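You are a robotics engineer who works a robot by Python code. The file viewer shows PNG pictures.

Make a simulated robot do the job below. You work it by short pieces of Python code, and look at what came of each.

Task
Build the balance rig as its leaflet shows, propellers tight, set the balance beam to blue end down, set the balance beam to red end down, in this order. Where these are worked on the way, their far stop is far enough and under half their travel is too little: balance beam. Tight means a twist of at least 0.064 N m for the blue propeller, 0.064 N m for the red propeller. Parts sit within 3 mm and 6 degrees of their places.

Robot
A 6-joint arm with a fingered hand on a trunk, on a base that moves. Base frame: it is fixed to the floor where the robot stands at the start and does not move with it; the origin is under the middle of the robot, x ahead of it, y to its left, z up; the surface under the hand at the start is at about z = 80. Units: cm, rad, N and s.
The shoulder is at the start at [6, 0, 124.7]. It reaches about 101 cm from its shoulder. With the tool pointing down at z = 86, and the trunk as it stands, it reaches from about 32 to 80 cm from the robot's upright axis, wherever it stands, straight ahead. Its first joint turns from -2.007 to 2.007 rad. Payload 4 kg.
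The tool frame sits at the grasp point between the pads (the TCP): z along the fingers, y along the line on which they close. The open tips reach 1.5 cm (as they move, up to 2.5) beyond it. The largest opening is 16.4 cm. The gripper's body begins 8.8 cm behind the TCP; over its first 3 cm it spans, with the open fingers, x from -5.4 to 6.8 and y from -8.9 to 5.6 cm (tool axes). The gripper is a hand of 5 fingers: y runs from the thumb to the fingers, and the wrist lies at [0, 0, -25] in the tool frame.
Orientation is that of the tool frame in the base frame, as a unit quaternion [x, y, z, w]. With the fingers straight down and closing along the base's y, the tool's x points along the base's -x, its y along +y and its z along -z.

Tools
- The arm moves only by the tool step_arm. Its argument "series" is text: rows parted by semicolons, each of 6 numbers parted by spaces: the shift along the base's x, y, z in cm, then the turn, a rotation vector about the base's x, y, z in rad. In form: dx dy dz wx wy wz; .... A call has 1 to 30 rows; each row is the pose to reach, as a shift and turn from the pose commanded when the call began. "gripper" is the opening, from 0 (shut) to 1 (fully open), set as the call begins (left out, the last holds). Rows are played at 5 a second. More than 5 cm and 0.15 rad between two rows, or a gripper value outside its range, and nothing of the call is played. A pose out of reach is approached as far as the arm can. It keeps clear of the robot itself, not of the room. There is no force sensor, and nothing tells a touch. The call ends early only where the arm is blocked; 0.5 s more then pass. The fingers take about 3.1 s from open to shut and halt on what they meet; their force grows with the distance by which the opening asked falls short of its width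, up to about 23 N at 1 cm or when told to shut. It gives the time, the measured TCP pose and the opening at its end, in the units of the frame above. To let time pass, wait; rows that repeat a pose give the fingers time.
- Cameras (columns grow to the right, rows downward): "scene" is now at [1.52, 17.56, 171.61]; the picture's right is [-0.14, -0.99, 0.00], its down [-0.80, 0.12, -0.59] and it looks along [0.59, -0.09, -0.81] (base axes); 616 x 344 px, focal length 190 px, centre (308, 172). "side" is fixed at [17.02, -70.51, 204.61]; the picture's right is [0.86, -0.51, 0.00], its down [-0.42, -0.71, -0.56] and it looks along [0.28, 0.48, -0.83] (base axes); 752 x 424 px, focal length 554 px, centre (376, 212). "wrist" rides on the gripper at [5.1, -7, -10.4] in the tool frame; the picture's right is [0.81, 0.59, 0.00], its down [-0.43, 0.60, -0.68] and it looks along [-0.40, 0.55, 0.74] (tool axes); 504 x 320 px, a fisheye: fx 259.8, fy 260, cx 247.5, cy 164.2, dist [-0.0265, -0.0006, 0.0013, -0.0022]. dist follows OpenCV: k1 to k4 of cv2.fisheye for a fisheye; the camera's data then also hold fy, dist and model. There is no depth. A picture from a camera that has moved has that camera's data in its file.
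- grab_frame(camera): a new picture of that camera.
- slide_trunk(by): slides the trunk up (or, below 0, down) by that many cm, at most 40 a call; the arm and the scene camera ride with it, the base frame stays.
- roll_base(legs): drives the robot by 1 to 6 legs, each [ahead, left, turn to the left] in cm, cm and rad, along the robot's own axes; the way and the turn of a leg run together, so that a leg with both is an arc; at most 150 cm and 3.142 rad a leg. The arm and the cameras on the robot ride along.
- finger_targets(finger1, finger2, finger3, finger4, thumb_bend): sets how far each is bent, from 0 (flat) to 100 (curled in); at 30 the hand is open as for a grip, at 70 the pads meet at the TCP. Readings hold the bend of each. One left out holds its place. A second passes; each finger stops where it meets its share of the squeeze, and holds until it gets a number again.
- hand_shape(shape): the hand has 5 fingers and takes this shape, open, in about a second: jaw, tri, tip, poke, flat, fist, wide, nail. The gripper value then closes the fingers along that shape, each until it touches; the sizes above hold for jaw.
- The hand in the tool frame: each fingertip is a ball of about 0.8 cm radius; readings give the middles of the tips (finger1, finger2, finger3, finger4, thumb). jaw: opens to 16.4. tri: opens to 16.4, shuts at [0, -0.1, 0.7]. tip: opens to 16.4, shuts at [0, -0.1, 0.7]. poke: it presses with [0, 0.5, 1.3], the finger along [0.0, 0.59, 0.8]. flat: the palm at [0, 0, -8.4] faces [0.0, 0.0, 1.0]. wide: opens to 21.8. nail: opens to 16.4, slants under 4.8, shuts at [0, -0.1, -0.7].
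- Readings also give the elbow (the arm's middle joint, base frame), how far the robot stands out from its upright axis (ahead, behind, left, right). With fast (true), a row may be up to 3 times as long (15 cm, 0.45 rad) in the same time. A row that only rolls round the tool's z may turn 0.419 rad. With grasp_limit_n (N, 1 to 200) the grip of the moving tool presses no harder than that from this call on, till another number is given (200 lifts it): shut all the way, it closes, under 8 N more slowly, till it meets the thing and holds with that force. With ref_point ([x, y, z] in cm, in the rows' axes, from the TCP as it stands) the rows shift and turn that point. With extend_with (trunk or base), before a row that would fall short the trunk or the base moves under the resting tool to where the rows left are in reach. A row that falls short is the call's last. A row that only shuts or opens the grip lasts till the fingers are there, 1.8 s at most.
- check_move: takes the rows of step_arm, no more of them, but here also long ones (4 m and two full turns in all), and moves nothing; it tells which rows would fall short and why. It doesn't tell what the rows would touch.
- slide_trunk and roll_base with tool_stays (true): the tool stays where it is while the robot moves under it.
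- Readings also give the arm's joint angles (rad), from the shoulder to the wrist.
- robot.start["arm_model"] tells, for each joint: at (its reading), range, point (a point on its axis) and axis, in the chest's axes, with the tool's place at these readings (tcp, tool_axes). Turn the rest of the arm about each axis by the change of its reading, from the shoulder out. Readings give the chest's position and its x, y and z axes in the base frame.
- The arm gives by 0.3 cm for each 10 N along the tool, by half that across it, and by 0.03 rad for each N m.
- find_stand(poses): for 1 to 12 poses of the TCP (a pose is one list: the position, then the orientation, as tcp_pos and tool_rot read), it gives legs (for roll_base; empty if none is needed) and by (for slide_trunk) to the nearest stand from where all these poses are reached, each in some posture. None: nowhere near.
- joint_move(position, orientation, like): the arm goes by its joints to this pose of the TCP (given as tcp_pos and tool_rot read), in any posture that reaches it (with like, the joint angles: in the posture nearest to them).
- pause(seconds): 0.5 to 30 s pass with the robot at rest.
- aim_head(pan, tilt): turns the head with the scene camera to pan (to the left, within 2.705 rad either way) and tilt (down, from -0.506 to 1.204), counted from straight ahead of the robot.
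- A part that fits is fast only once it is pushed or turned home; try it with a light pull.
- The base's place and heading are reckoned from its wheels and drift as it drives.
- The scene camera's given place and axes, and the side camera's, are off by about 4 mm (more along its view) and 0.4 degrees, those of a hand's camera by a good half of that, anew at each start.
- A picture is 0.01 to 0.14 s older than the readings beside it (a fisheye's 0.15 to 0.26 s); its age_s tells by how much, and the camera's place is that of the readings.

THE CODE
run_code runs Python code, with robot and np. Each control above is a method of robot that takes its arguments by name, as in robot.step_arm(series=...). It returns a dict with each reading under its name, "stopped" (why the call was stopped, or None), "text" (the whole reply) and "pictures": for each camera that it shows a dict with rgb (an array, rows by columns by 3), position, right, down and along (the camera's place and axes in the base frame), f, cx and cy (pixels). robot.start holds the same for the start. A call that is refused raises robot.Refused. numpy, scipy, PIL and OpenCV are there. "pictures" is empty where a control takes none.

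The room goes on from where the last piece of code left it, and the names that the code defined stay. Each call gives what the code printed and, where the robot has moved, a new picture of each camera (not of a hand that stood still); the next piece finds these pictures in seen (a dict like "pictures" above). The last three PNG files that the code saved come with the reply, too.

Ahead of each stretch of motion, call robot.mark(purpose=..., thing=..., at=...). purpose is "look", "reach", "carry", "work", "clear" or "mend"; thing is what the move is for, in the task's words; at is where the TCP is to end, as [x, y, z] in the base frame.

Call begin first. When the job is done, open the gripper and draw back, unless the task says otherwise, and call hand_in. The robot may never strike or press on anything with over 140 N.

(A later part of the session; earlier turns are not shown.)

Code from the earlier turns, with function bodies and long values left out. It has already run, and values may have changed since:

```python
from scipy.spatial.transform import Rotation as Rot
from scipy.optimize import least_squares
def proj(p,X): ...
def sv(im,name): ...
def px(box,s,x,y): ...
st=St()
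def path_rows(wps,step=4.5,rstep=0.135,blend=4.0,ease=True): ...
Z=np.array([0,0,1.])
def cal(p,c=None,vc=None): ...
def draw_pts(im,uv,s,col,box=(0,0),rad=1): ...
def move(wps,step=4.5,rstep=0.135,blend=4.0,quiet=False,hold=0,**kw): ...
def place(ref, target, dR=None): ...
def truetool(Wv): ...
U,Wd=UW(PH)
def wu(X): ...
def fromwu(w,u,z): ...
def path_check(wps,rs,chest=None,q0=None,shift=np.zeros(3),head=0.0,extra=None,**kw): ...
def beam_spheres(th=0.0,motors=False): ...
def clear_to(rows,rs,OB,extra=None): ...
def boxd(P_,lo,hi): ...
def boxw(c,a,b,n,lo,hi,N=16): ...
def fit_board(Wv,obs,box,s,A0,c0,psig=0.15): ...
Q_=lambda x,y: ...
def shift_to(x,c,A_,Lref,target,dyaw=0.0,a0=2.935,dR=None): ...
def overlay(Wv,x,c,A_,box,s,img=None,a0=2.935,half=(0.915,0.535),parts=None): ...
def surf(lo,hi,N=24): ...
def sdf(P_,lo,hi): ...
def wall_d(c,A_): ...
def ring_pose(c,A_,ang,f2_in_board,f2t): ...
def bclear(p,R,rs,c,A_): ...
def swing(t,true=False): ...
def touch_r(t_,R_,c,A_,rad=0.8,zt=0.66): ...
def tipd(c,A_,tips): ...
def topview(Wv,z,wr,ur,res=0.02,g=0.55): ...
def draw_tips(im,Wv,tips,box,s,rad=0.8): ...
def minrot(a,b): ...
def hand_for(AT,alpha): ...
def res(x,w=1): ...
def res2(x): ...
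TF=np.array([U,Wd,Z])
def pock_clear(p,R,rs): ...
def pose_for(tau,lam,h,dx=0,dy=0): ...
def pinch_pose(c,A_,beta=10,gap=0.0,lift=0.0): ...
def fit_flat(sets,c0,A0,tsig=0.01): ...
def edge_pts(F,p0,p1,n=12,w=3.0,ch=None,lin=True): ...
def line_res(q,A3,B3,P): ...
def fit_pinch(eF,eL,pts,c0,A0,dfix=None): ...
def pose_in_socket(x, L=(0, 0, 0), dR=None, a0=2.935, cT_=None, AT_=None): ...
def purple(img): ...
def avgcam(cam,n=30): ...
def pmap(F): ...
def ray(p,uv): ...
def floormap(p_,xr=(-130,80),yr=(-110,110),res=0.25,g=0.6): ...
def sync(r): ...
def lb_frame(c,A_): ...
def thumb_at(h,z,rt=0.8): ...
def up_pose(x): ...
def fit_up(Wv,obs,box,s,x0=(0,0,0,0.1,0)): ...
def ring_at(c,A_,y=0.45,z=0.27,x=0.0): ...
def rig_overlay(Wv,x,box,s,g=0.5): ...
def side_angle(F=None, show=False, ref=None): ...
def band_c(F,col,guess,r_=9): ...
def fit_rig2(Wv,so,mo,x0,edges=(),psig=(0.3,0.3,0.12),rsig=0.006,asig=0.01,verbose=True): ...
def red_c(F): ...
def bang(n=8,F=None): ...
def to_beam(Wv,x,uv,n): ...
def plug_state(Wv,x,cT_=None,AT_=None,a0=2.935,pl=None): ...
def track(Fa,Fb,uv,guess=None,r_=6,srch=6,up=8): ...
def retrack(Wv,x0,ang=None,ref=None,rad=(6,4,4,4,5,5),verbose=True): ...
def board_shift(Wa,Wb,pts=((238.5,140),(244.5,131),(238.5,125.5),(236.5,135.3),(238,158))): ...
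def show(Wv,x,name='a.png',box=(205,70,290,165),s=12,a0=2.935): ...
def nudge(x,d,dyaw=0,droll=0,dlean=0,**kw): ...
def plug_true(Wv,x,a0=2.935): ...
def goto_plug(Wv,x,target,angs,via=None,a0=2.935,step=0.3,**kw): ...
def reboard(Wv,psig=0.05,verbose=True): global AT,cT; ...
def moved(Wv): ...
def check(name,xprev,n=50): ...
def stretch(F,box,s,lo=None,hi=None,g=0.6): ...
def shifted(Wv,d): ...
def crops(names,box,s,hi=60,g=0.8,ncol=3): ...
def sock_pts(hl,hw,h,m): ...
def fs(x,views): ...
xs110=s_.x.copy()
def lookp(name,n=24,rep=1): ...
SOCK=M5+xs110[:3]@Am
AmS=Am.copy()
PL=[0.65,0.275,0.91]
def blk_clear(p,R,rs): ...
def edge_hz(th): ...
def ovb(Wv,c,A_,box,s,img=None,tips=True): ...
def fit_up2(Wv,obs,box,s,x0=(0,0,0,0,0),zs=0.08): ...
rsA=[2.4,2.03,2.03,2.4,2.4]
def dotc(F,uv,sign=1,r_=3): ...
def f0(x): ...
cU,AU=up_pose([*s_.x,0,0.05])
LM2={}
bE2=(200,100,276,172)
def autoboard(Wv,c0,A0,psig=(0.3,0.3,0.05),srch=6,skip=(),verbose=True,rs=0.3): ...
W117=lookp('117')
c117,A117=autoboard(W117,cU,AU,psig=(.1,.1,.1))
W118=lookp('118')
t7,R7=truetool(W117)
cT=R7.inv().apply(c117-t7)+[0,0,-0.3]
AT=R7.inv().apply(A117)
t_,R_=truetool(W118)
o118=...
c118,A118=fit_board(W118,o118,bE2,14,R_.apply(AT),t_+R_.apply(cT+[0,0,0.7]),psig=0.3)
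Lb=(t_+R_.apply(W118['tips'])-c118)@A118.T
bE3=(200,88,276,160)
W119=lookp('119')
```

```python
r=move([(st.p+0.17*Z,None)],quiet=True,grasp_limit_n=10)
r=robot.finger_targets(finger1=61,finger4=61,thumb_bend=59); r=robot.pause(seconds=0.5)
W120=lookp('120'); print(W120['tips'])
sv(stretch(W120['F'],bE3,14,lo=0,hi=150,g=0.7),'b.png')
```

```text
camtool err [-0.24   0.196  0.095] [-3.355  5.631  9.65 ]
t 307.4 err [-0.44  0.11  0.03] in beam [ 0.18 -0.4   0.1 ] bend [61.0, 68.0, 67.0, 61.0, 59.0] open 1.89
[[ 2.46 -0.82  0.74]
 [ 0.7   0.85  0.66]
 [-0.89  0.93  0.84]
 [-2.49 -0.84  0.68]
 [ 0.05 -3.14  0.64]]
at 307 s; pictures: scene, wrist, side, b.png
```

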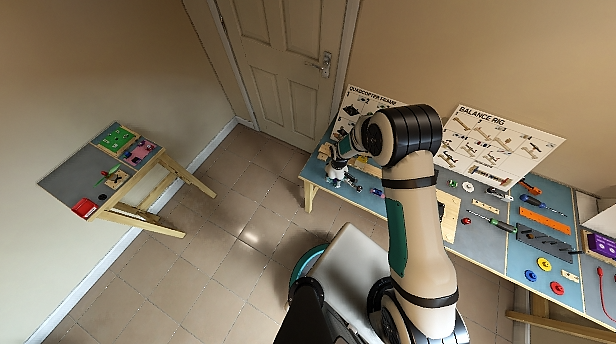

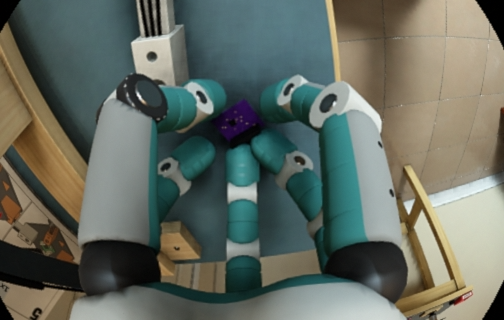

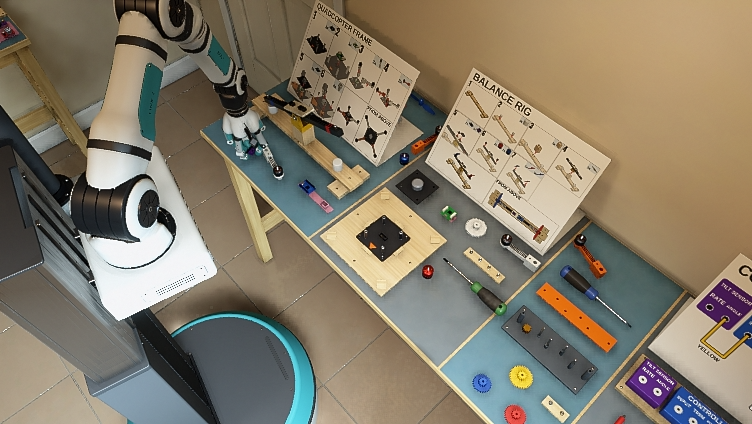

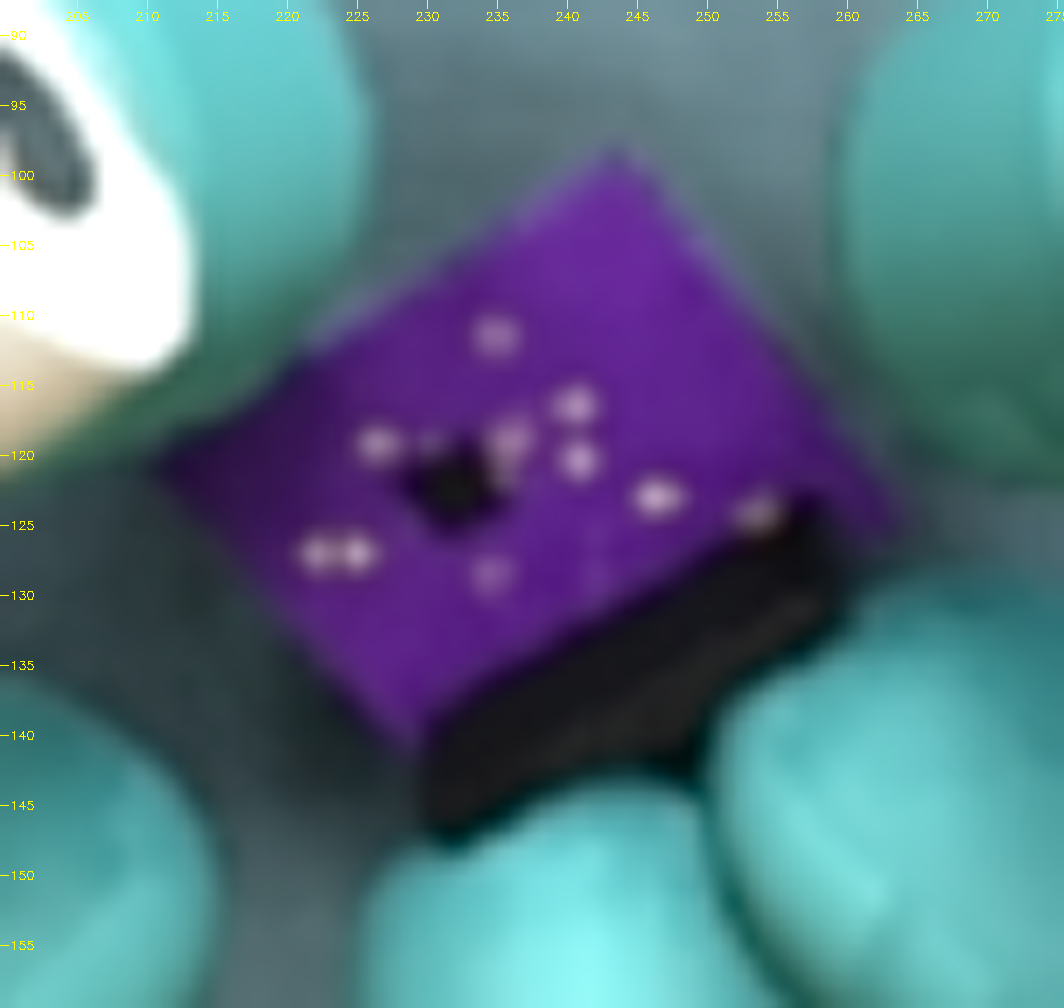

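```python
d120={'chip':(457,487),'d1':(495,335),'d6':(577,405),'d2':(579,460),'d3':(657,497),'d9':(758,513),'d4':(490,574),'d7':(318,553),'d8':(356,553),'d5':(379,444),'d10':(510,440)}
o120=[(LM2[k],v,1) for k,v in d120.items()]+[([1.19,-.98,-.08],(620,138),.7),([1.19,.98,-.08],(915,522),.5),([-.92,.95,.67],(452,858),.5),([.92,.68,0],(812,488),.6),([-.92,.68,0],(422,718),.6),([-1.19,-.98,0],(145,468),.5)]
def upfit(Wv,obs,box,s,dz=0.05):
    def f0(x):
        c,A_=up_pose([x[0],x[1],x[2],0,dz]); return ((proj(cal(Wv),c+np.array([o[0] for o in obs])@A_)-np.array([px(box,s,*o[1]) for o in obs]))*np.array([o[2] for o in obs])[:,None]).ravel()
    s_=least_squares(f0,[0,0,0]); print(s_.x,s_.fun.round(1)); return up_pose([*s_.x,0,dz])
cU,AU=upfit(W120,o120,bE3,14)
cf,Af=fit_board(W120,o120,bE3,14,AU,cU,psig=0.1); print((Af@AU.T).round(3))
pg,Rg=ring_at(cU,AU,y=0.42,z=0.0); print(((pg-st.p)@AU.T).round(2),(Rg*st.R.inv()).as_rotvec(),bclear(pg,Rg,rsA,cU,AU),blk_clear(pg,Rg,rsA))
for t in (0,.33,.66,1): print(bclear(st.p+t*(pg-st.p),Rg,[2.58,2.03,2.03,2.58,2.6],cU,AU))
```

```text
[ 0.187 -0.189 -0.034] [-0.4  0.1  0.   0.7 -0.3 -0.1  0.3  0.1  0.3  0.2  0.1 -0.7 -0.1 -0.
 -0.4 -0.1 -0.  -0.  -0.1 -0.2 -0.   0.2  0.5  0.6 -0.3 -0.5  0.5 -0.3
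 -0.1  0.4  0.6 -0.5 -0.4 -0.2]
board [-0.001  0.013 -0.014  0.09   0.048  0.017] [-0.3  0.  -0.1  0.2 -0.4 -0.3  0.3  0.1  0.3  0.3  0.1 -0.4 -0.   0.3
 -0.2 -0.   0.1  0.1 -0.  -0.5 -0.   0.   0.3  0.1 -0.3 -0.2  0.4 -0.2
 -0.1  0.6  0.7  0.  -0.2 -0.4]
[[ 1.    -0.016 -0.008]
 [ 0.017  0.995  0.101]
 [ 0.006 -0.102  0.995]]
[ 0.05 -0.37 -0.84] [ 0.     0.    -0.023] [0.24 0.23 0.23 0.24 0.15] [3.7  5.08 4.64 2.4  0.17]
[0.62 0.66 0.68 0.71 0.33]
[0.5  0.53 0.55 0.57 0.25]
[0.43 0.39 0.39 0.46 0.26]
[0.41 0.23 0.23 0.41 0.35]
at 307 s; pictures: none, as the robot has not moved
```

```python
r=robot.finger_targets(finger2=64,finger3=64,thumb_bend=61); r=robot.pause(seconds=0.5)
pg=pg+0.06*AU[1]
r=move([(st.p+(pg-st.p)*[1,1,0.3],Rg),(pg,Rg)],step=0.4,blend=0,quiet=True)
W121=lookp('121'); print(W121['tips'])
c121,A121=autoboard(W121,cU,AU,psig=(.15,.15,.05),rs=0.02)
t_,R_=truetool(W121); print(((t_+R_.apply(W121['tips'])-c121)@A121.T).round(2))
sv(ovb(W121,c121,A121,bE2,14),'a.png')
```

```text
camtool err [-0.239  0.218  0.173] [ 0.789 -0.056  5.132]
t 310.6 err [-0.39  0.22 -0.03] in beam [ 0.29 -0.33  0.07] bend [61.0, 64.0, 64.0, 61.0, 61.0] open 1.64
[[ 2.46 -0.82  0.74]
 [ 1.15  1.5   0.66]
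 [-1.22  1.68  0.74]
 [-2.49 -0.84  0.68]
 [ 0.02 -2.69  0.66]]
board shift [ 0.06 -0.03 -0.05] turn(deg, board axes) [0.  0.2 0.6] rms px 0.31 w [1.  1.  1.  1.  0.5 1.  0.5 0.5 1.  0.5]
[[ 2.39 -0.3  -0.04]
 [ 1.07  2.01  0.04]
 [-1.3   2.18 -0.03]
 [-2.56 -0.34  0.04]
 [-0.04 -2.18  0.05]]
at 311 s; pictures: scene, wrist, side, a.png
```

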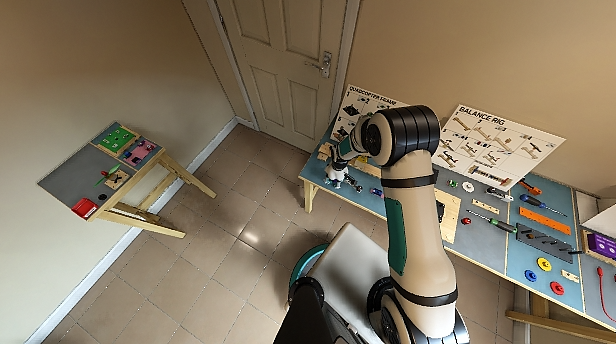

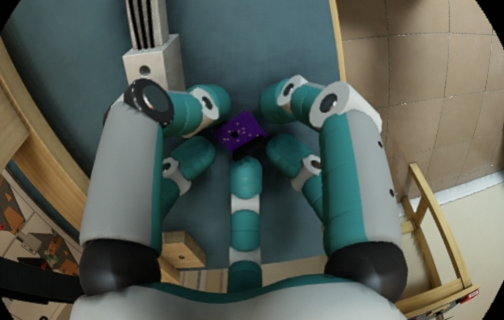

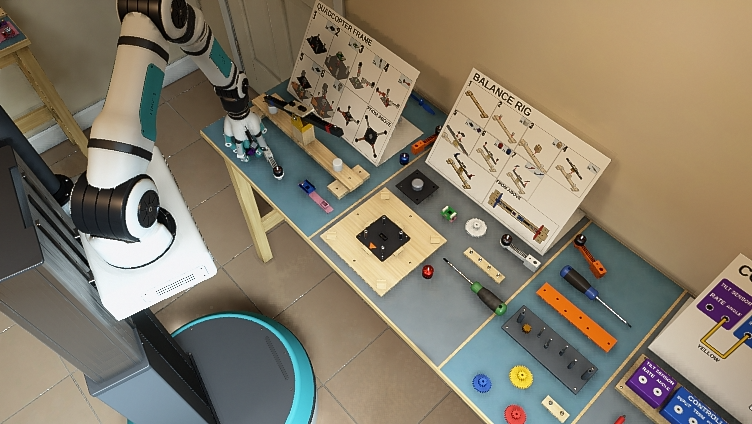

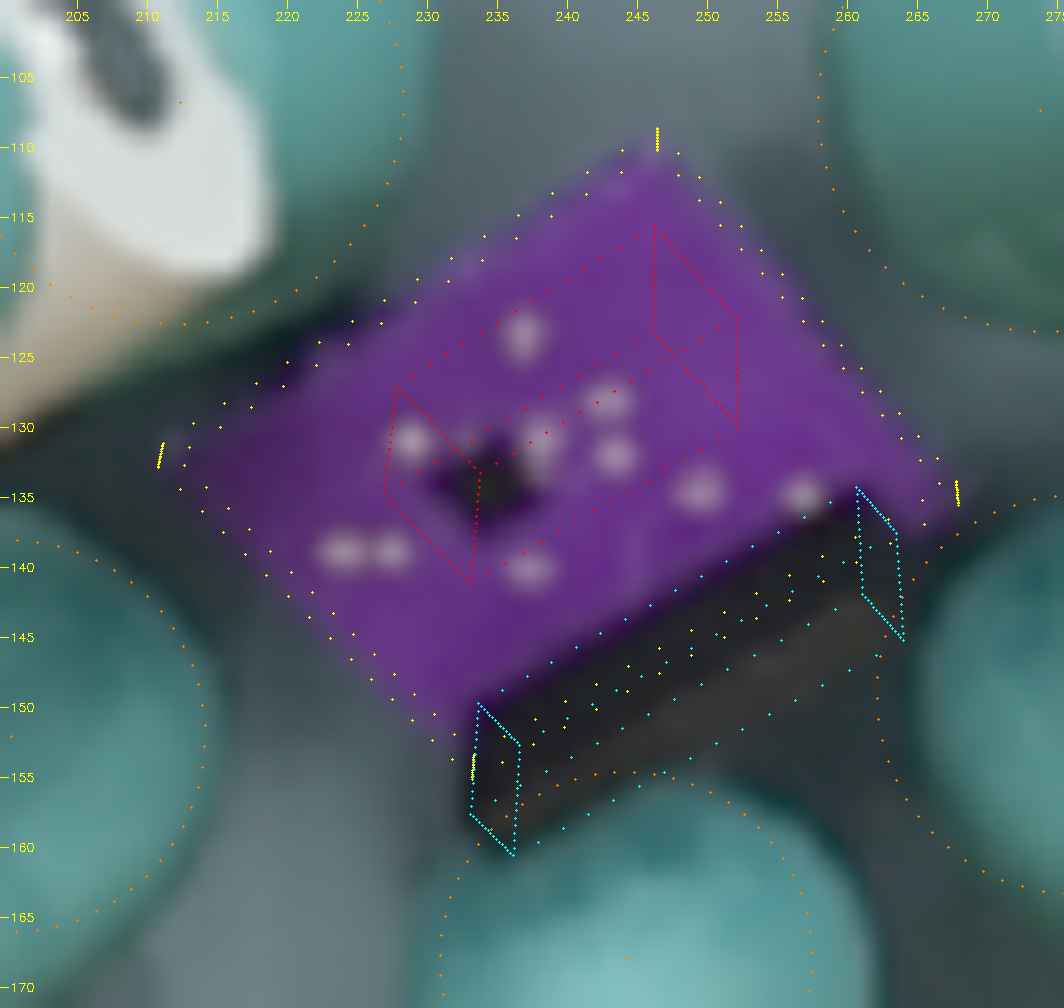

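```python
r=robot.finger_targets(finger1=65,finger2=67,finger3=67,finger4=65,thumb_bend=64)
W122=lookp('122'); print(W122['tips'])
c122,A122=autoboard(W122,c121,A121,psig=(.15,.15,.05),rs=0.05)
t_,R_=truetool(W122); print(((t_+R_.apply(W122['tips'])-c122)@A122.T).round(2))
cT=R_.inv().apply(c122-t_); AT=R_.inv().apply(A122); print(cT)
sv(ovb(W122,c122,A122,bE2,14),'a.png')
robot.mark(purpose='carry',thing='purple board',at=[float(v) for v in (SOCK+2.5*AmS[2]).round(1)])
r=move([(st.p+0.7*Z,None)],step=0.4,quiet=True)
W123=lookp('123'); print(W123['tips'])
t_,R_=truetool(W123); c123,A123=autoboard(W123,t_+R_.apply(cT),R_.apply(AT),psig=(.05,.05,.15),rs=0.1)
print(((t_+R_.apply(W123['tips'])-c123)@A123.T).round(2))
sv(ovb(W123,c123,A123,bE2,14),'b.png')
```

```text
camtool err [-0.24   0.228  0.173] [0.792 0.03  5.165]
t 312.3 err [-0.39  0.23 -0.03] in beam [ 0.3  -0.33  0.08] bend [64.0, 67.0, 67.0, 65.0, 63.0] open 0.84
[[ 1.78 -0.49  0.65]
 [ 0.9   1.24  0.69]
 [-0.78  1.08  0.68]
 [-1.77 -0.54  0.73]
 [ 0.02 -1.98  0.61]]
board shift [-0.06  0.13 -0.03] turn(deg, board axes) [17.4 -1.5 -0.6] rms px 0.71 w [1.  1.  1.  1.  0.5 1.  0.5 0.5 1.  0.5]
[[ 1.77 -0.15  0.08]
 [ 0.9   1.52  0.55]
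 [-0.78  1.38  0.47]
 [-1.77 -0.14 -0.08]
 [ 0.01 -1.56 -0.36]]
[ 0.003 -0.379  0.733]
camtool err [-0.415  0.17   0.195] [-0.027  0.897  5.858]
t 313.5 err [-0.47  0.26 -0.  ] in beam [ 0.33 -0.4   0.12] bend [64.0, 67.0, 67.0, 65.0, 63.0] open 0.85
[[ 1.78 -0.49  0.65]
 [ 0.9   1.24  0.69]
 [-0.78  1.08  0.68]
 [-1.77 -0.54  0.73]
 [ 0.02 -1.98  0.61]]
board shift [0.   0.02 0.08] turn(deg, board axes) [ 0.7 -0.1 -0.6] rms px 0.46 w [1.  1.  1.  1.  0.5 1.  0.5 0.5 1.  0.5]
[[ 1.77 -0.18  0.  ]
 [ 0.91  1.49  0.49]
 [-0.77  1.37  0.41]
 [-1.78 -0.14 -0.17]
 [-0.01 -1.58 -0.46]]
at 314 s; pictures: scene, wrist, side, a.png, b.png
```

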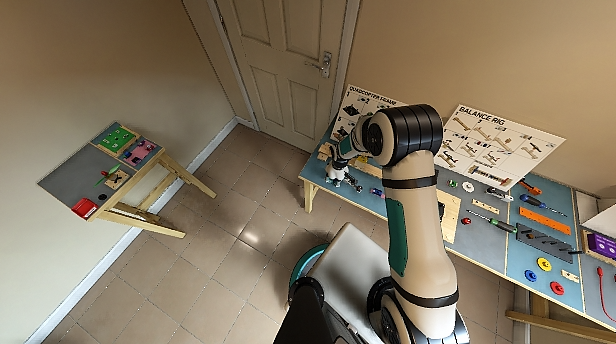

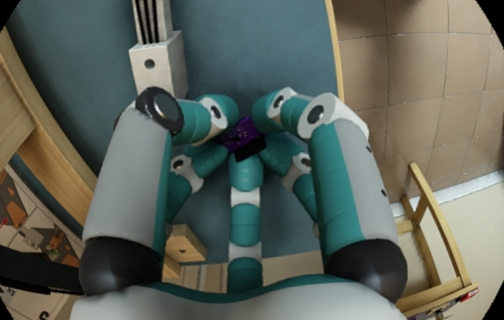

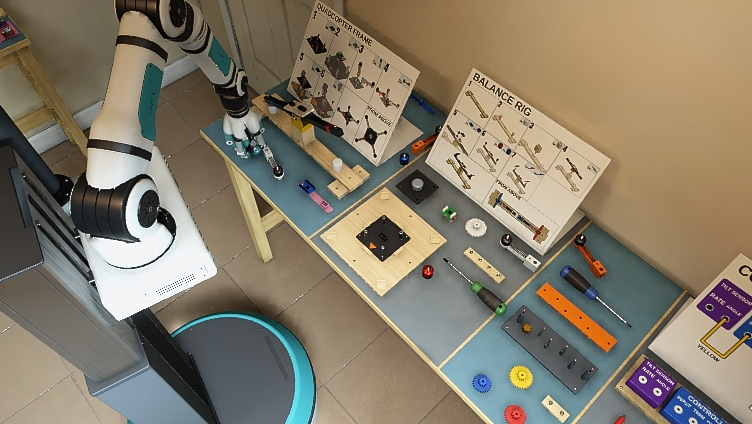

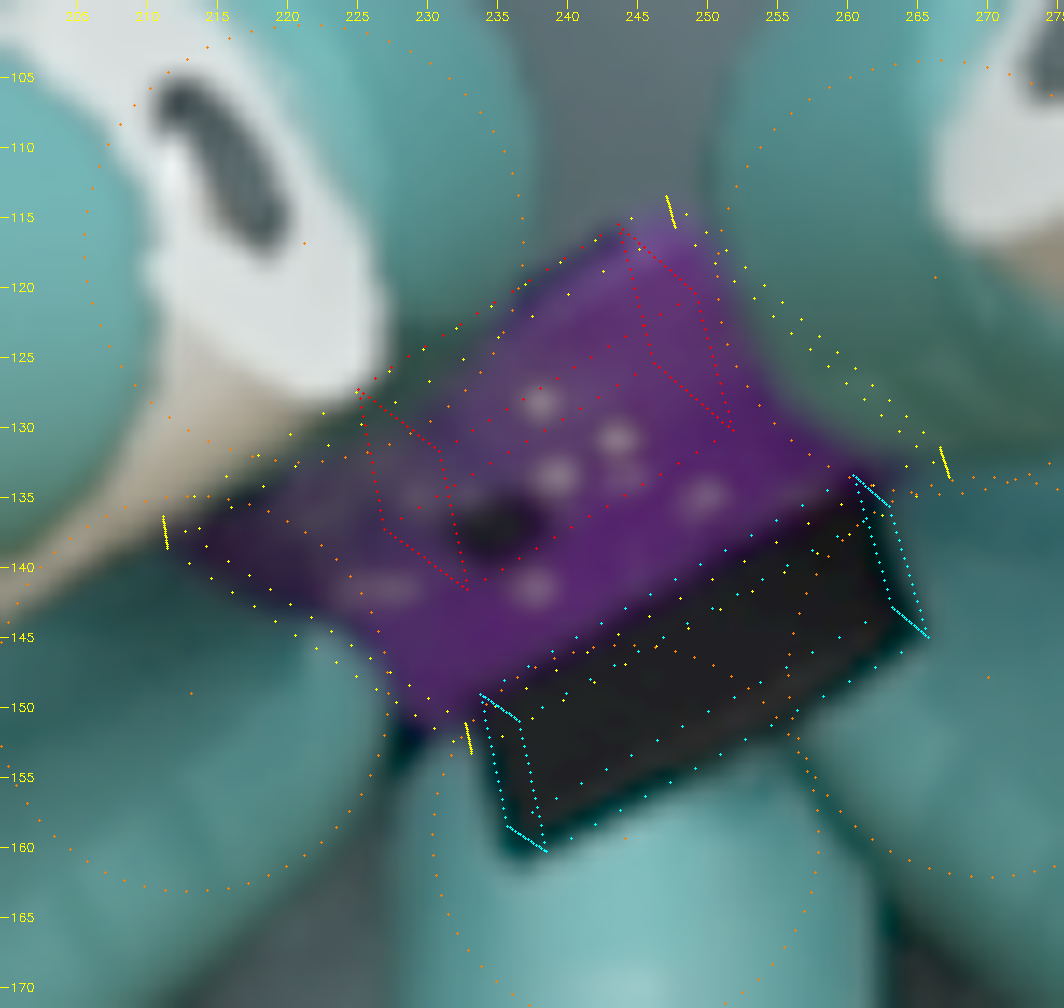

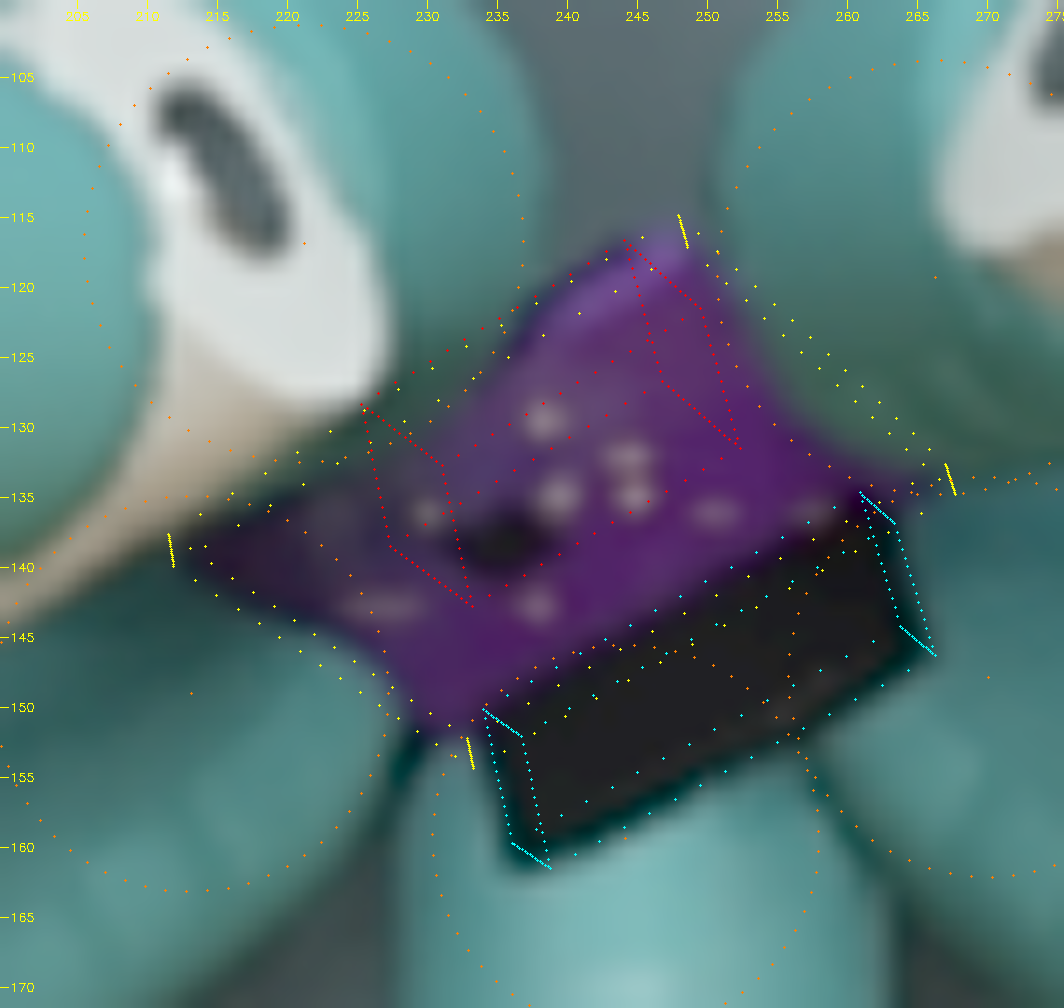

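```python
t_,R_=truetool(W123); cT=R_.inv().apply(c123-t_); AT=R_.inv().apply(A123); print(cT,AT.round(3))
def tiltA(Am_,roll,lean,yaw=0):
    # roll>0: right end low; lean>0: back edge low (as in plug_true)
    dR=Rot.from_rotvec(np.radians(lean)*np.cross(Am_[2],Am_[1]))*Rot.from_rotvec(np.radians(roll)*np.cross(Am_[0],Am_[2]))*Rot.from_rotvec(np.radians(yaw)*np.cross(Am_[0],Am_[1]))
    return dR.apply(Am_)
def hand_for_plug(L,roll,lean,yaw=0,S=None,Am_=None):
    S=SOCK if S is None else S; Am_=AmS if Am_ is None else Am_
    Ab=tiltA(Am_,roll,lean,yaw); R=Rot.from_matrix(Ab.T@AT); return S+np.array(L)@Am_-R.apply(cT-PL[2]*AT[2]),R
M=tiltA(AmS,-7,7)@AmS.T; print(M.round(3))
pHv,RHv=hand_for_plug([-0.3,-0.28,2.6],-7,7); print(wu(pHv),RHv.as_matrix().T@TF.T)
Rmid=Rot.from_rotvec(0.45*(RHv*st.R.inv()).as_rotvec())*st.R
wps=[(fromwu(47.5,29,97.5),Rmid),(pHv+1.5*AmS[2]-1.0*Wd,RHv),(pHv,RHv)]
path_check(wps,[1.85,1.44,1.44,1.85,2.0]); rows=path_rows(wps,blend=3)
print(clear_to(rows,[1.85,1.44,1.44,1.85,2.0],beam_spheres(np.radians(-20.8))))
```

```text
[ 0.006 -0.338  0.663] [[ 1.     0.012  0.028]
 [-0.02   0.95   0.311]
 [ 0.023  0.312 -0.95 ]]
[[ 0.993 -0.015 -0.121]
 [-0.     0.993 -0.122]
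 [ 0.122  0.121  0.985]]
[60.548 25.921 98.135] [[ 0.896 -0.031 -0.444]
 [ 0.113  0.981  0.158]
 [-0.43   0.192 -0.882]]
16 rows; ik ok True hand {'wall': 35.7, 'table': 2.1, 'quad': 14.7, 'rig': 40.6} arm {'wall': 39.2, 'table': 24.6, 'quad': 27.0, 'rig': 52.2} 
  q end [-0.858  0.88   0.     1.421 -0.561  1.037  0.91 ] qmin [-0.948  0.597  0.     1.421 -0.561  0.415 -1.169] qmax [-0.857  0.897  0.     1.93  -0.04   1.037  0.91 ]
[6.4 6.2 5.8 6.3 7.5 8.8 9.3 8.7 7.5 6.5 5.7 5.2 4.6 4.2 3.6 2.2]
at 314 s; pictures: none, as the robot has not moved
```

```python
robot.mark(purpose='carry',thing='purple board',at=[float(v) for v in pHv.round(1)])
r=move(wps,blend=3,quiet=True)
W124=lookp('124',rep=1); print(W124['tips'],bang())
t_,R_=truetool(W124); c124,A124=autoboard(W124,t_+R_.apply(cT),R_.apply(AT),psig=(.05,.05,.1),rs=0.05)
def ovs(im,Wv,S,Am_,box,s,hl=0.914,hw=0.536):
    q=cal(Wv); draw_pts(im,proj(q,boxw(S,*Am_,[-hl,-hw,-.83],[hl,hw,0])),s,(0,255,0),box,1); draw_pts(im,proj(q,boxw(S,*Am_,[-hl+.21,-hw+.2,-.001],[hl-.21,hw-.2,0])),s,(255,0,255),box,1); return im
bF1=(200,60,290,170)
sv(ovs(ovb(W124,c124,A124,bF1,11),W124,SOCK,AmS,bF1,11),'a.png')
uv=proj(cal(W124),SOCK)[0]; bF2=(int(uv[0])-26,int(uv[1])-24,int(uv[0])+26,int(uv[1])+20); print(bF2)
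sv(stretch(W124['F'],bF2,22,lo=8,hi=110,g=0.8),'b.png')
```

```text
camtool err [-0.417 -0.002  0.068] [-2.361 -1.485  6.91 ]
t 317.7 err [-0.56  0.1   0.02] in beam [ 0.2  -0.52  0.09] bend [65.0, 67.0, 67.0, 65.0, 63.0] open 0.83
[[ 1.78 -0.49  0.65]
 [ 0.86  1.19  0.6 ]
 [-0.78  1.08  0.68]
 [-1.77 -0.54  0.73]
 [ 0.02 -1.98  0.61]] -20.87
board shift [-0.01  0.01  0.01] turn(deg, board axes) [ 2.  -0.6  0.5] rms px 0.51 w [1.  1.  1.  1.  0.5 1.  0.5 0.5 1.  0.5]
(217, 71, 269, 115)
at 318 s; pictures: scene, wrist, side, a.png, b.png
```

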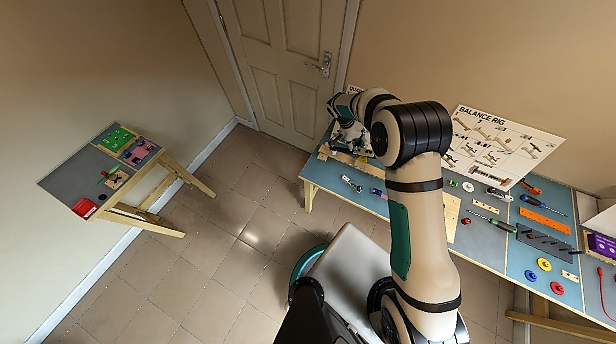

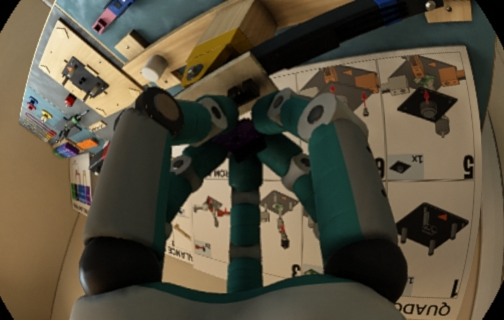

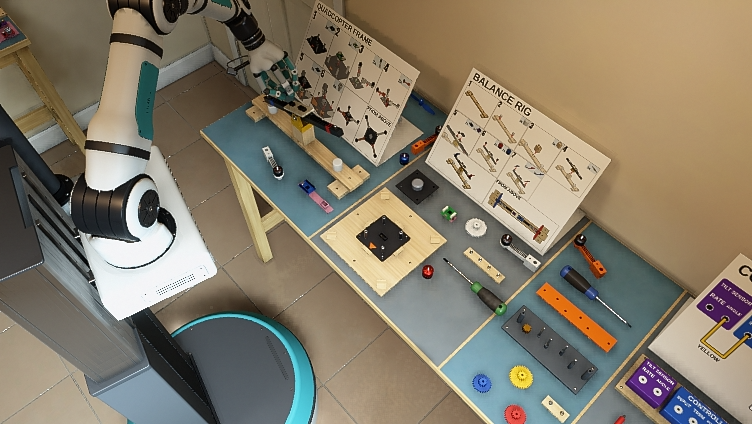

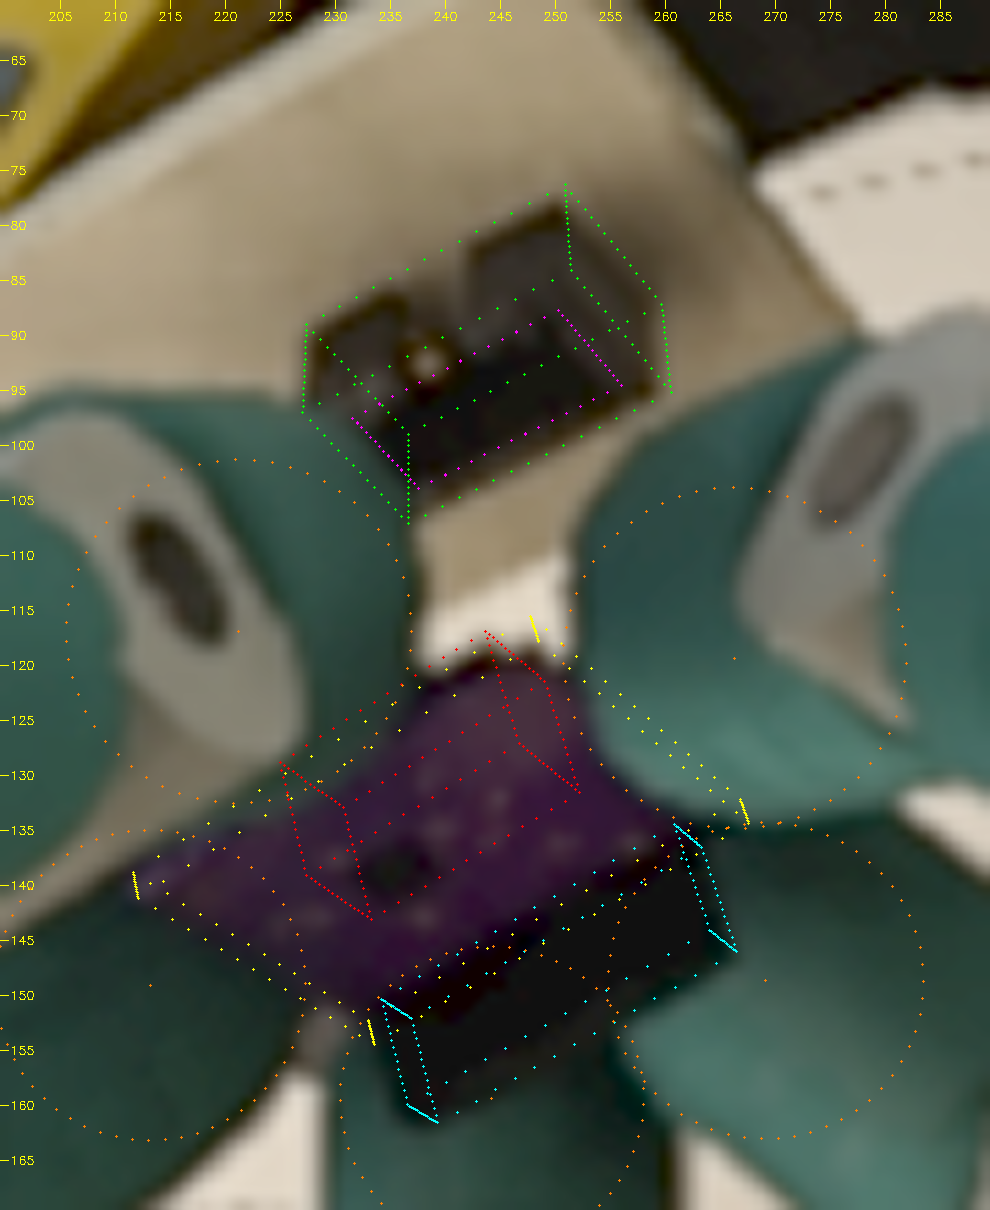

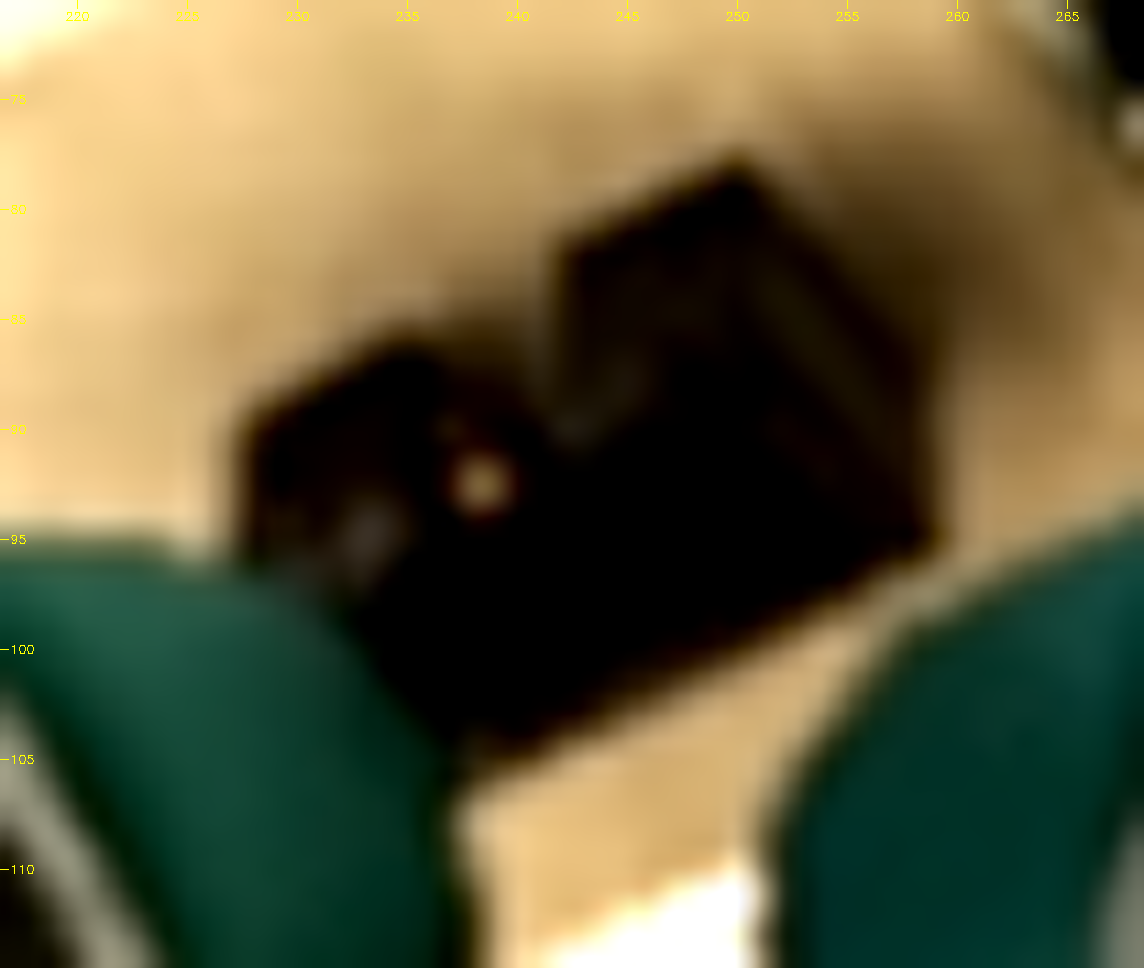

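```python
def sock_reg(Wv,obs,box,s,S0=None,sig=(0.3,0.3,0.03)):
    S0=SOCK if S0 is None else S0; P_=sock_pts(*xs110[3:7]); q=cal(Wv)
    f=lambda x: np.r_[np.concatenate([(proj(q,S0+(x+np.array(P_[k]))@AmS)[0]-px(box,s,*uv))/0.4 for k,uv in obs.items()]),x/np.array(sig)]
    s_=least_squares(f,np.zeros(3)); print('socket offset',s_.x.round(3),(s_.fun[:-3]*0.4).round(1)); return S0+s_.x@AmS
S124=sock_reg(W124,{'FLb':(738,140),'Lr':(545,238),'Rl':(395,318),'FRb':(222,415),'BLt':(958,548)},bF2,22)
def plugL(c,A_,S):
    L=(c-PL[2]*A_[2]-S)@AmS.T; M=A_@AmS.T; ang=np.degrees([np.arcsin(-M[1,0]),np.arcsin(M[0,2]),np.arcsin(-M[1,2])])
    cs=np.array([[.65,.275,0],[.65,-.275,0],[-.65,.275,0],[-.65,-.275,0]])@M+L
    print('PLUG',L.round(3),'yaw,roll,lean',ang.round(1),'corners BL,FL,BR,FR',cs.round(2).tolist()); return L,ang
o124=[(LM2[k],(np.array(dotc(W124['F'],proj(cal(W124),c124+LM2[k]@A124)[0]))-bF1[:2]+0.5)*11,0.6) for k in ('d1','d6','d3','d4','d7')]+[(LM2['chip'],(392,868),1),([-.92,.95,.67],(428,1133),.5),([.92,.95,.67],(738,965),.5),([.92,.68,0],(682,832),.4),([-1.19,-.98,0],(125,872),.4),([1.19,-.98,-.1],(532,638),.5)]
cb,Ab_=fit_board(W124,o124,bF1,11,A124,c124,psig=0.05)
plugL(c124,A124,S124); plugL(cb,Ab_,S124)
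c124=(c124+cb)/2; A124=Rot.from_rotvec(0.5*Rot.from_matrix(Ab_.T@A124).as_rotvec()).apply(A124); L,ang=plugL(c124,A124,S124)
t_,R_=truetool(W124); cT=R_.inv().apply(c124-t_); AT=R_.inv().apply(A124)
def goplug(c,A_,S,target,roll,lean,yaw=0):
    ref=c-PL[2]*A_[2]; dR=Rot.from_matrix(tiltA(AmS,roll,lean,yaw).T@A_)
    return place(ref,S+np.array(target)@AmS,dR)
p1,R1=goplug(c124,A124,S124,[-0.3,-0.27,0.65],-7,7); print(((p1-st.p)@AmS.T).round(2),np.degrees((R1*st.R.inv()).as_rotvec()).round(1))
r=move([(p1,R1)],step=0.7,quiet=True)
W125=lookp('125')
t_,R_=truetool(W125); c125,A125=t_+R_.apply(cT),R_.apply(AT)
bF3=(215,80,280,150)
sv(ovs(ovb(W125,c125,A125,bF3,16,tips=False),W125,S124,AmS,bF3,16),'a.png'); sv(stretch(W125['F'],bF3,16,lo=0,hi=80,g=0.7),'b.png')
```

```text
socket offset [-0.061  0.003  0.003] [-0.  -0.2  0.   0.   0.4 -0.1 -0.   0.  -0.4  0.2]
board [-0.002  0.006  0.003  0.06  -0.025  0.019] [-0.1 -0.1 -0.3  0.3  0.1  0.4  0.  -0.1 -0.8  0.   0.2 -0.1  0.1 -0.5
 -0.2  0.  -0.1  0.1  0.4  0.4  0.1 -0.4]
PLUG [-0.264 -0.293  2.611] yaw,roll,lean [-0.6 -7.6  8.9] corners BL,FL,BR,FR [[0.38, -0.04, 2.48], [0.38, -0.58, 2.57], [-0.91, -0.0, 2.66], [-0.91, -0.54, 2.74]]
PLUG [-0.212 -0.256  2.606] yaw,roll,lean [-1.3 -4.6  6.5] corners BL,FL,BR,FR [[0.44, -0.0, 2.52], [0.43, -0.55, 2.58], [-0.85, 0.04, 2.63], [-0.87, -0.51, 2.69]]
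PLUG [-0.238 -0.275  2.608] yaw,roll,lean [-0.9 -6.1  7.7] corners BL,FL,BR,FR [[0.41, -0.02, 2.5], [0.4, -0.57, 2.58], [-0.88, 0.02, 2.64], [-0.89, -0.53, 2.71]]
[-0.04 -0.01 -1.96] [-0.6 -1.1 -0.5]
camtool err [-0.442  0.061  0.002] [ 0.833  6.285 10.508]
t 319.4 err [-0.45  0.18 -0.06] in beam [ 0.27 -0.4   0.04] bend [65.0, 67.0, 67.0, 65.0, 63.0] open 0.83
at 319 s; pictures: scene, wrist, side, a.png, b.png
```

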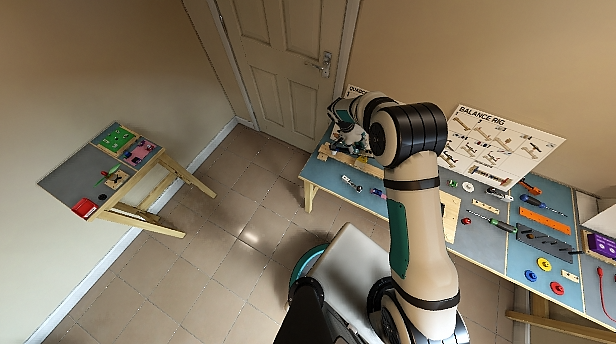

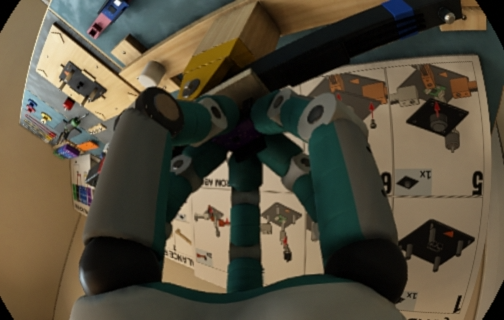

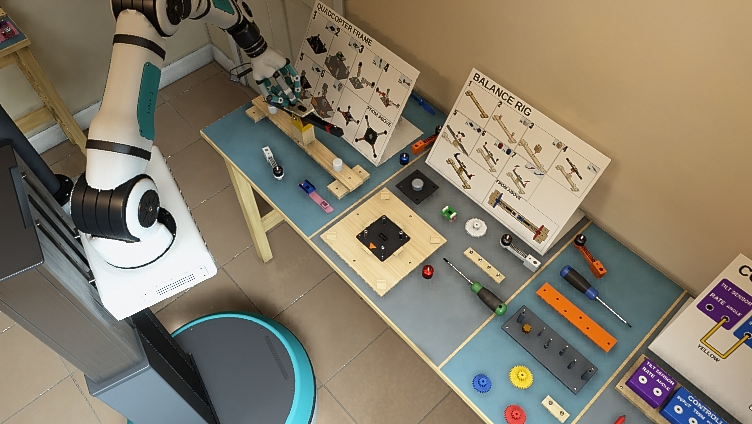

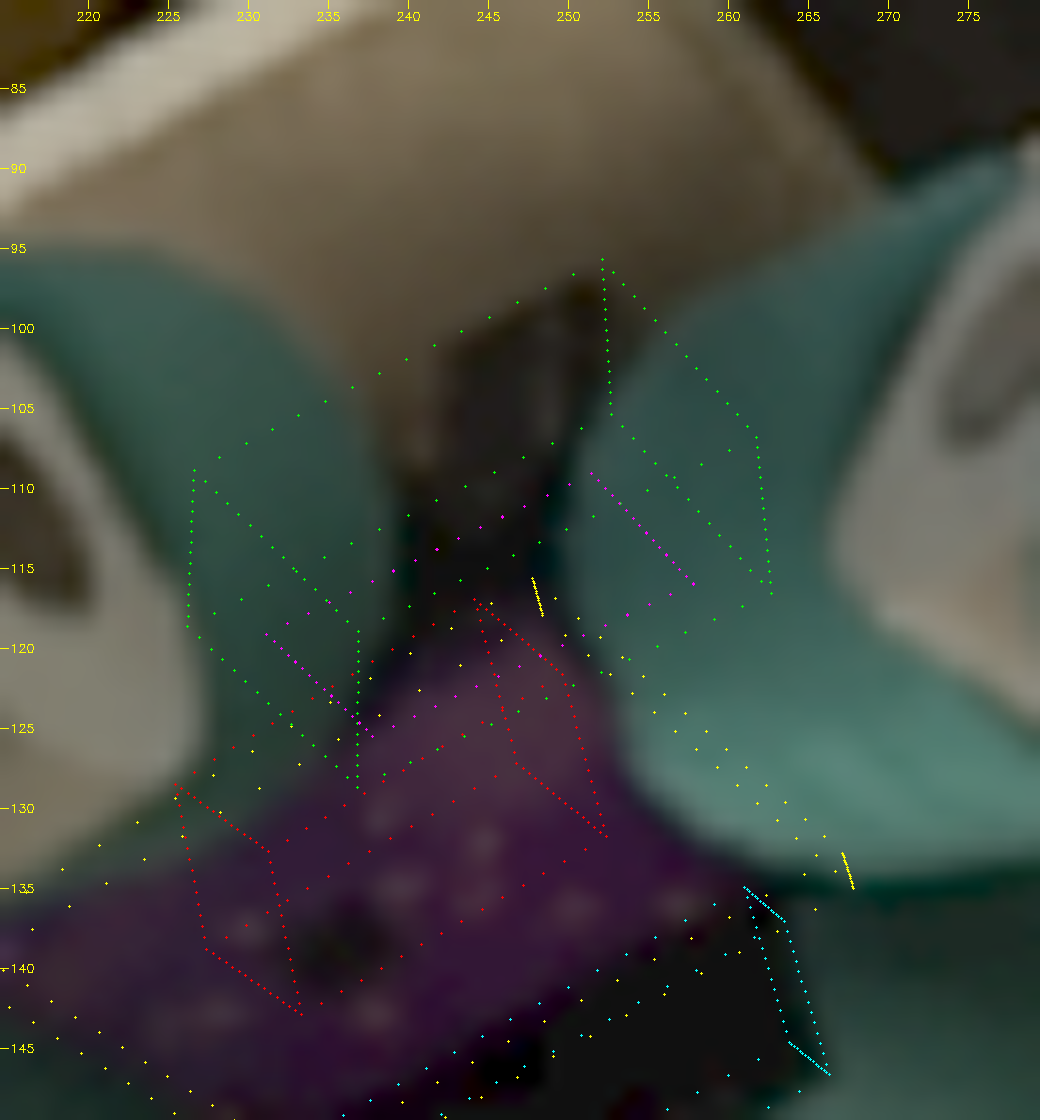

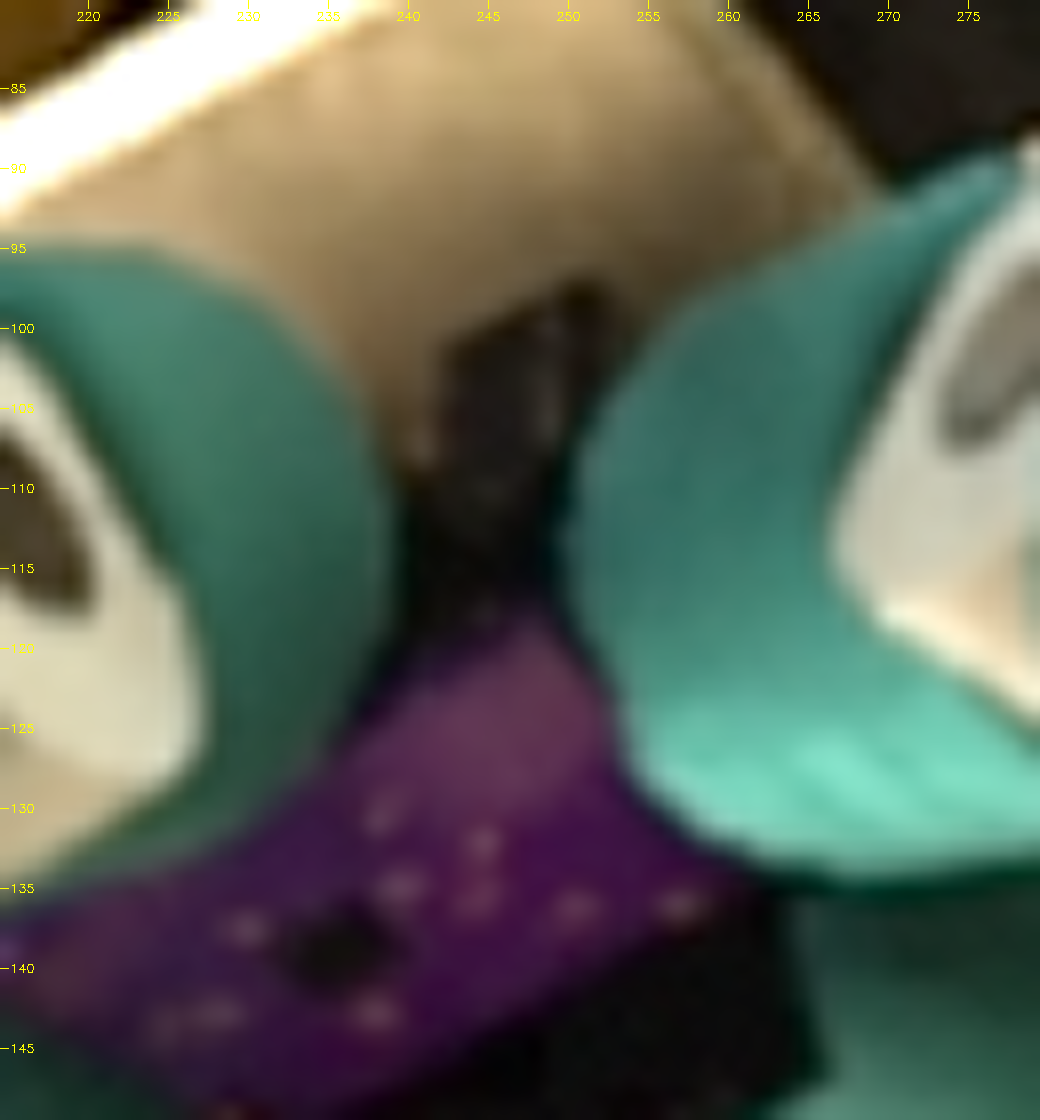

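```python
S125=sock_reg(W125,{'FLb':(587,272),'Lr':(437,345)},bF3,16,S124)
TP={'chip':(235.3,138.6),'hdrR':(238.3,162),'hdrL':(266.5,146.8),'d4':(237.8,142.8),'th':(216.5,112),'f1':(277.5,102)}
def bshift(Wa,Wb):
    out={}
    for k,uv in TP.items():
        u2,sc=track(Wa['F'],Wb['F'],np.array(uv,float),r_=5,srch=5); out[k]=((u2-uv).round(2).tolist(),round(sc,2))
    print(out); return out
RP_={'blue':(397,8),'deck':(251,69),'screw':(193,86),'junc':(270,73)}
def rshift(Wa,Wb,pts):
    for k,uv in pts.items():
        u2,sc=track(Wa['F'],Wb['F'],np.array(uv,float),r_=6,srch=9); print(k,(u2-uv).round(2),round(sc,2),end='; ')
    print()
bshift(W124,W125)
L,ang=plugL(c125,A125,S125)
r=move([(st.p+np.array([-0.03,0,-0.5])@AmS,None)],step=0.25,quiet=True)
W126=lookp('126'); bshift(W125,W126)
t_,R_=truetool(W126); c126,A126=t_+R_.apply(cT),R_.apply(AT); plugL(c126,A126,S125)
sv(ovs(ovb(W126,c126,A126,bF3,16,tips=False),W126,S125,AmS,bF3,16),'a.png'); sv(stretch(W126['F'],bF3,16,lo=0,hi=60,g=0.7),'b.png')
```

```text
socket offset [-0.069  0.017 -0.   ] [ 0.1 -0.1 -0.1  0.1]
{'chip': ([0.0, 0.12], 0.99), 'hdrR': ([0.12, 0.12], 1.0), 'hdrL': ([0.0, 0.12], 1.0), 'd4': ([0.0, 0.0], 0.99), 'th': ([-0.25, -0.12], 0.98), 'f1': ([0.0, 0.0], 0.99)}
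PLUG [-0.225 -0.294  0.651] yaw,roll,lean [-0.4 -6.7  7.3] corners BL,FL,BR,FR [[0.42, -0.04, 0.54], [0.42, -0.58, 0.61], [-0.87, -0.01, 0.69], [-0.87, -0.55, 0.76]]
camtool err [-0.459  0.192  0.21 ] [-0.251  5.84  11.001]
t 321.0 err [-0.47  0.14  0.09] in beam [ 0.19 -0.43  0.16] bend [65.0, 67.0, 67.0, 65.0, 63.0] open 0.83
{'chip': ([0.0, 0.12], 0.98), 'hdrR': ([-0.12, 0.0], 1.0), 'hdrL': ([0.0, 0.0], 1.0), 'd4': ([0.0, 0.12], 0.99), 'th': ([0.0, 0.0], 1.0), 'f1': ([0.0, -0.12], 0.99)}
PLUG [-0.257 -0.293  0.151] yaw,roll,lean [-0.4 -6.7  7.3] corners BL,FL,BR,FR [[0.39, -0.03, 0.04], [0.39, -0.58, 0.11], [-0.9, -0.01, 0.19], [-0.9, -0.55, 0.26]]
at 321 s; pictures: scene, wrist, side, a.png, b.png
```

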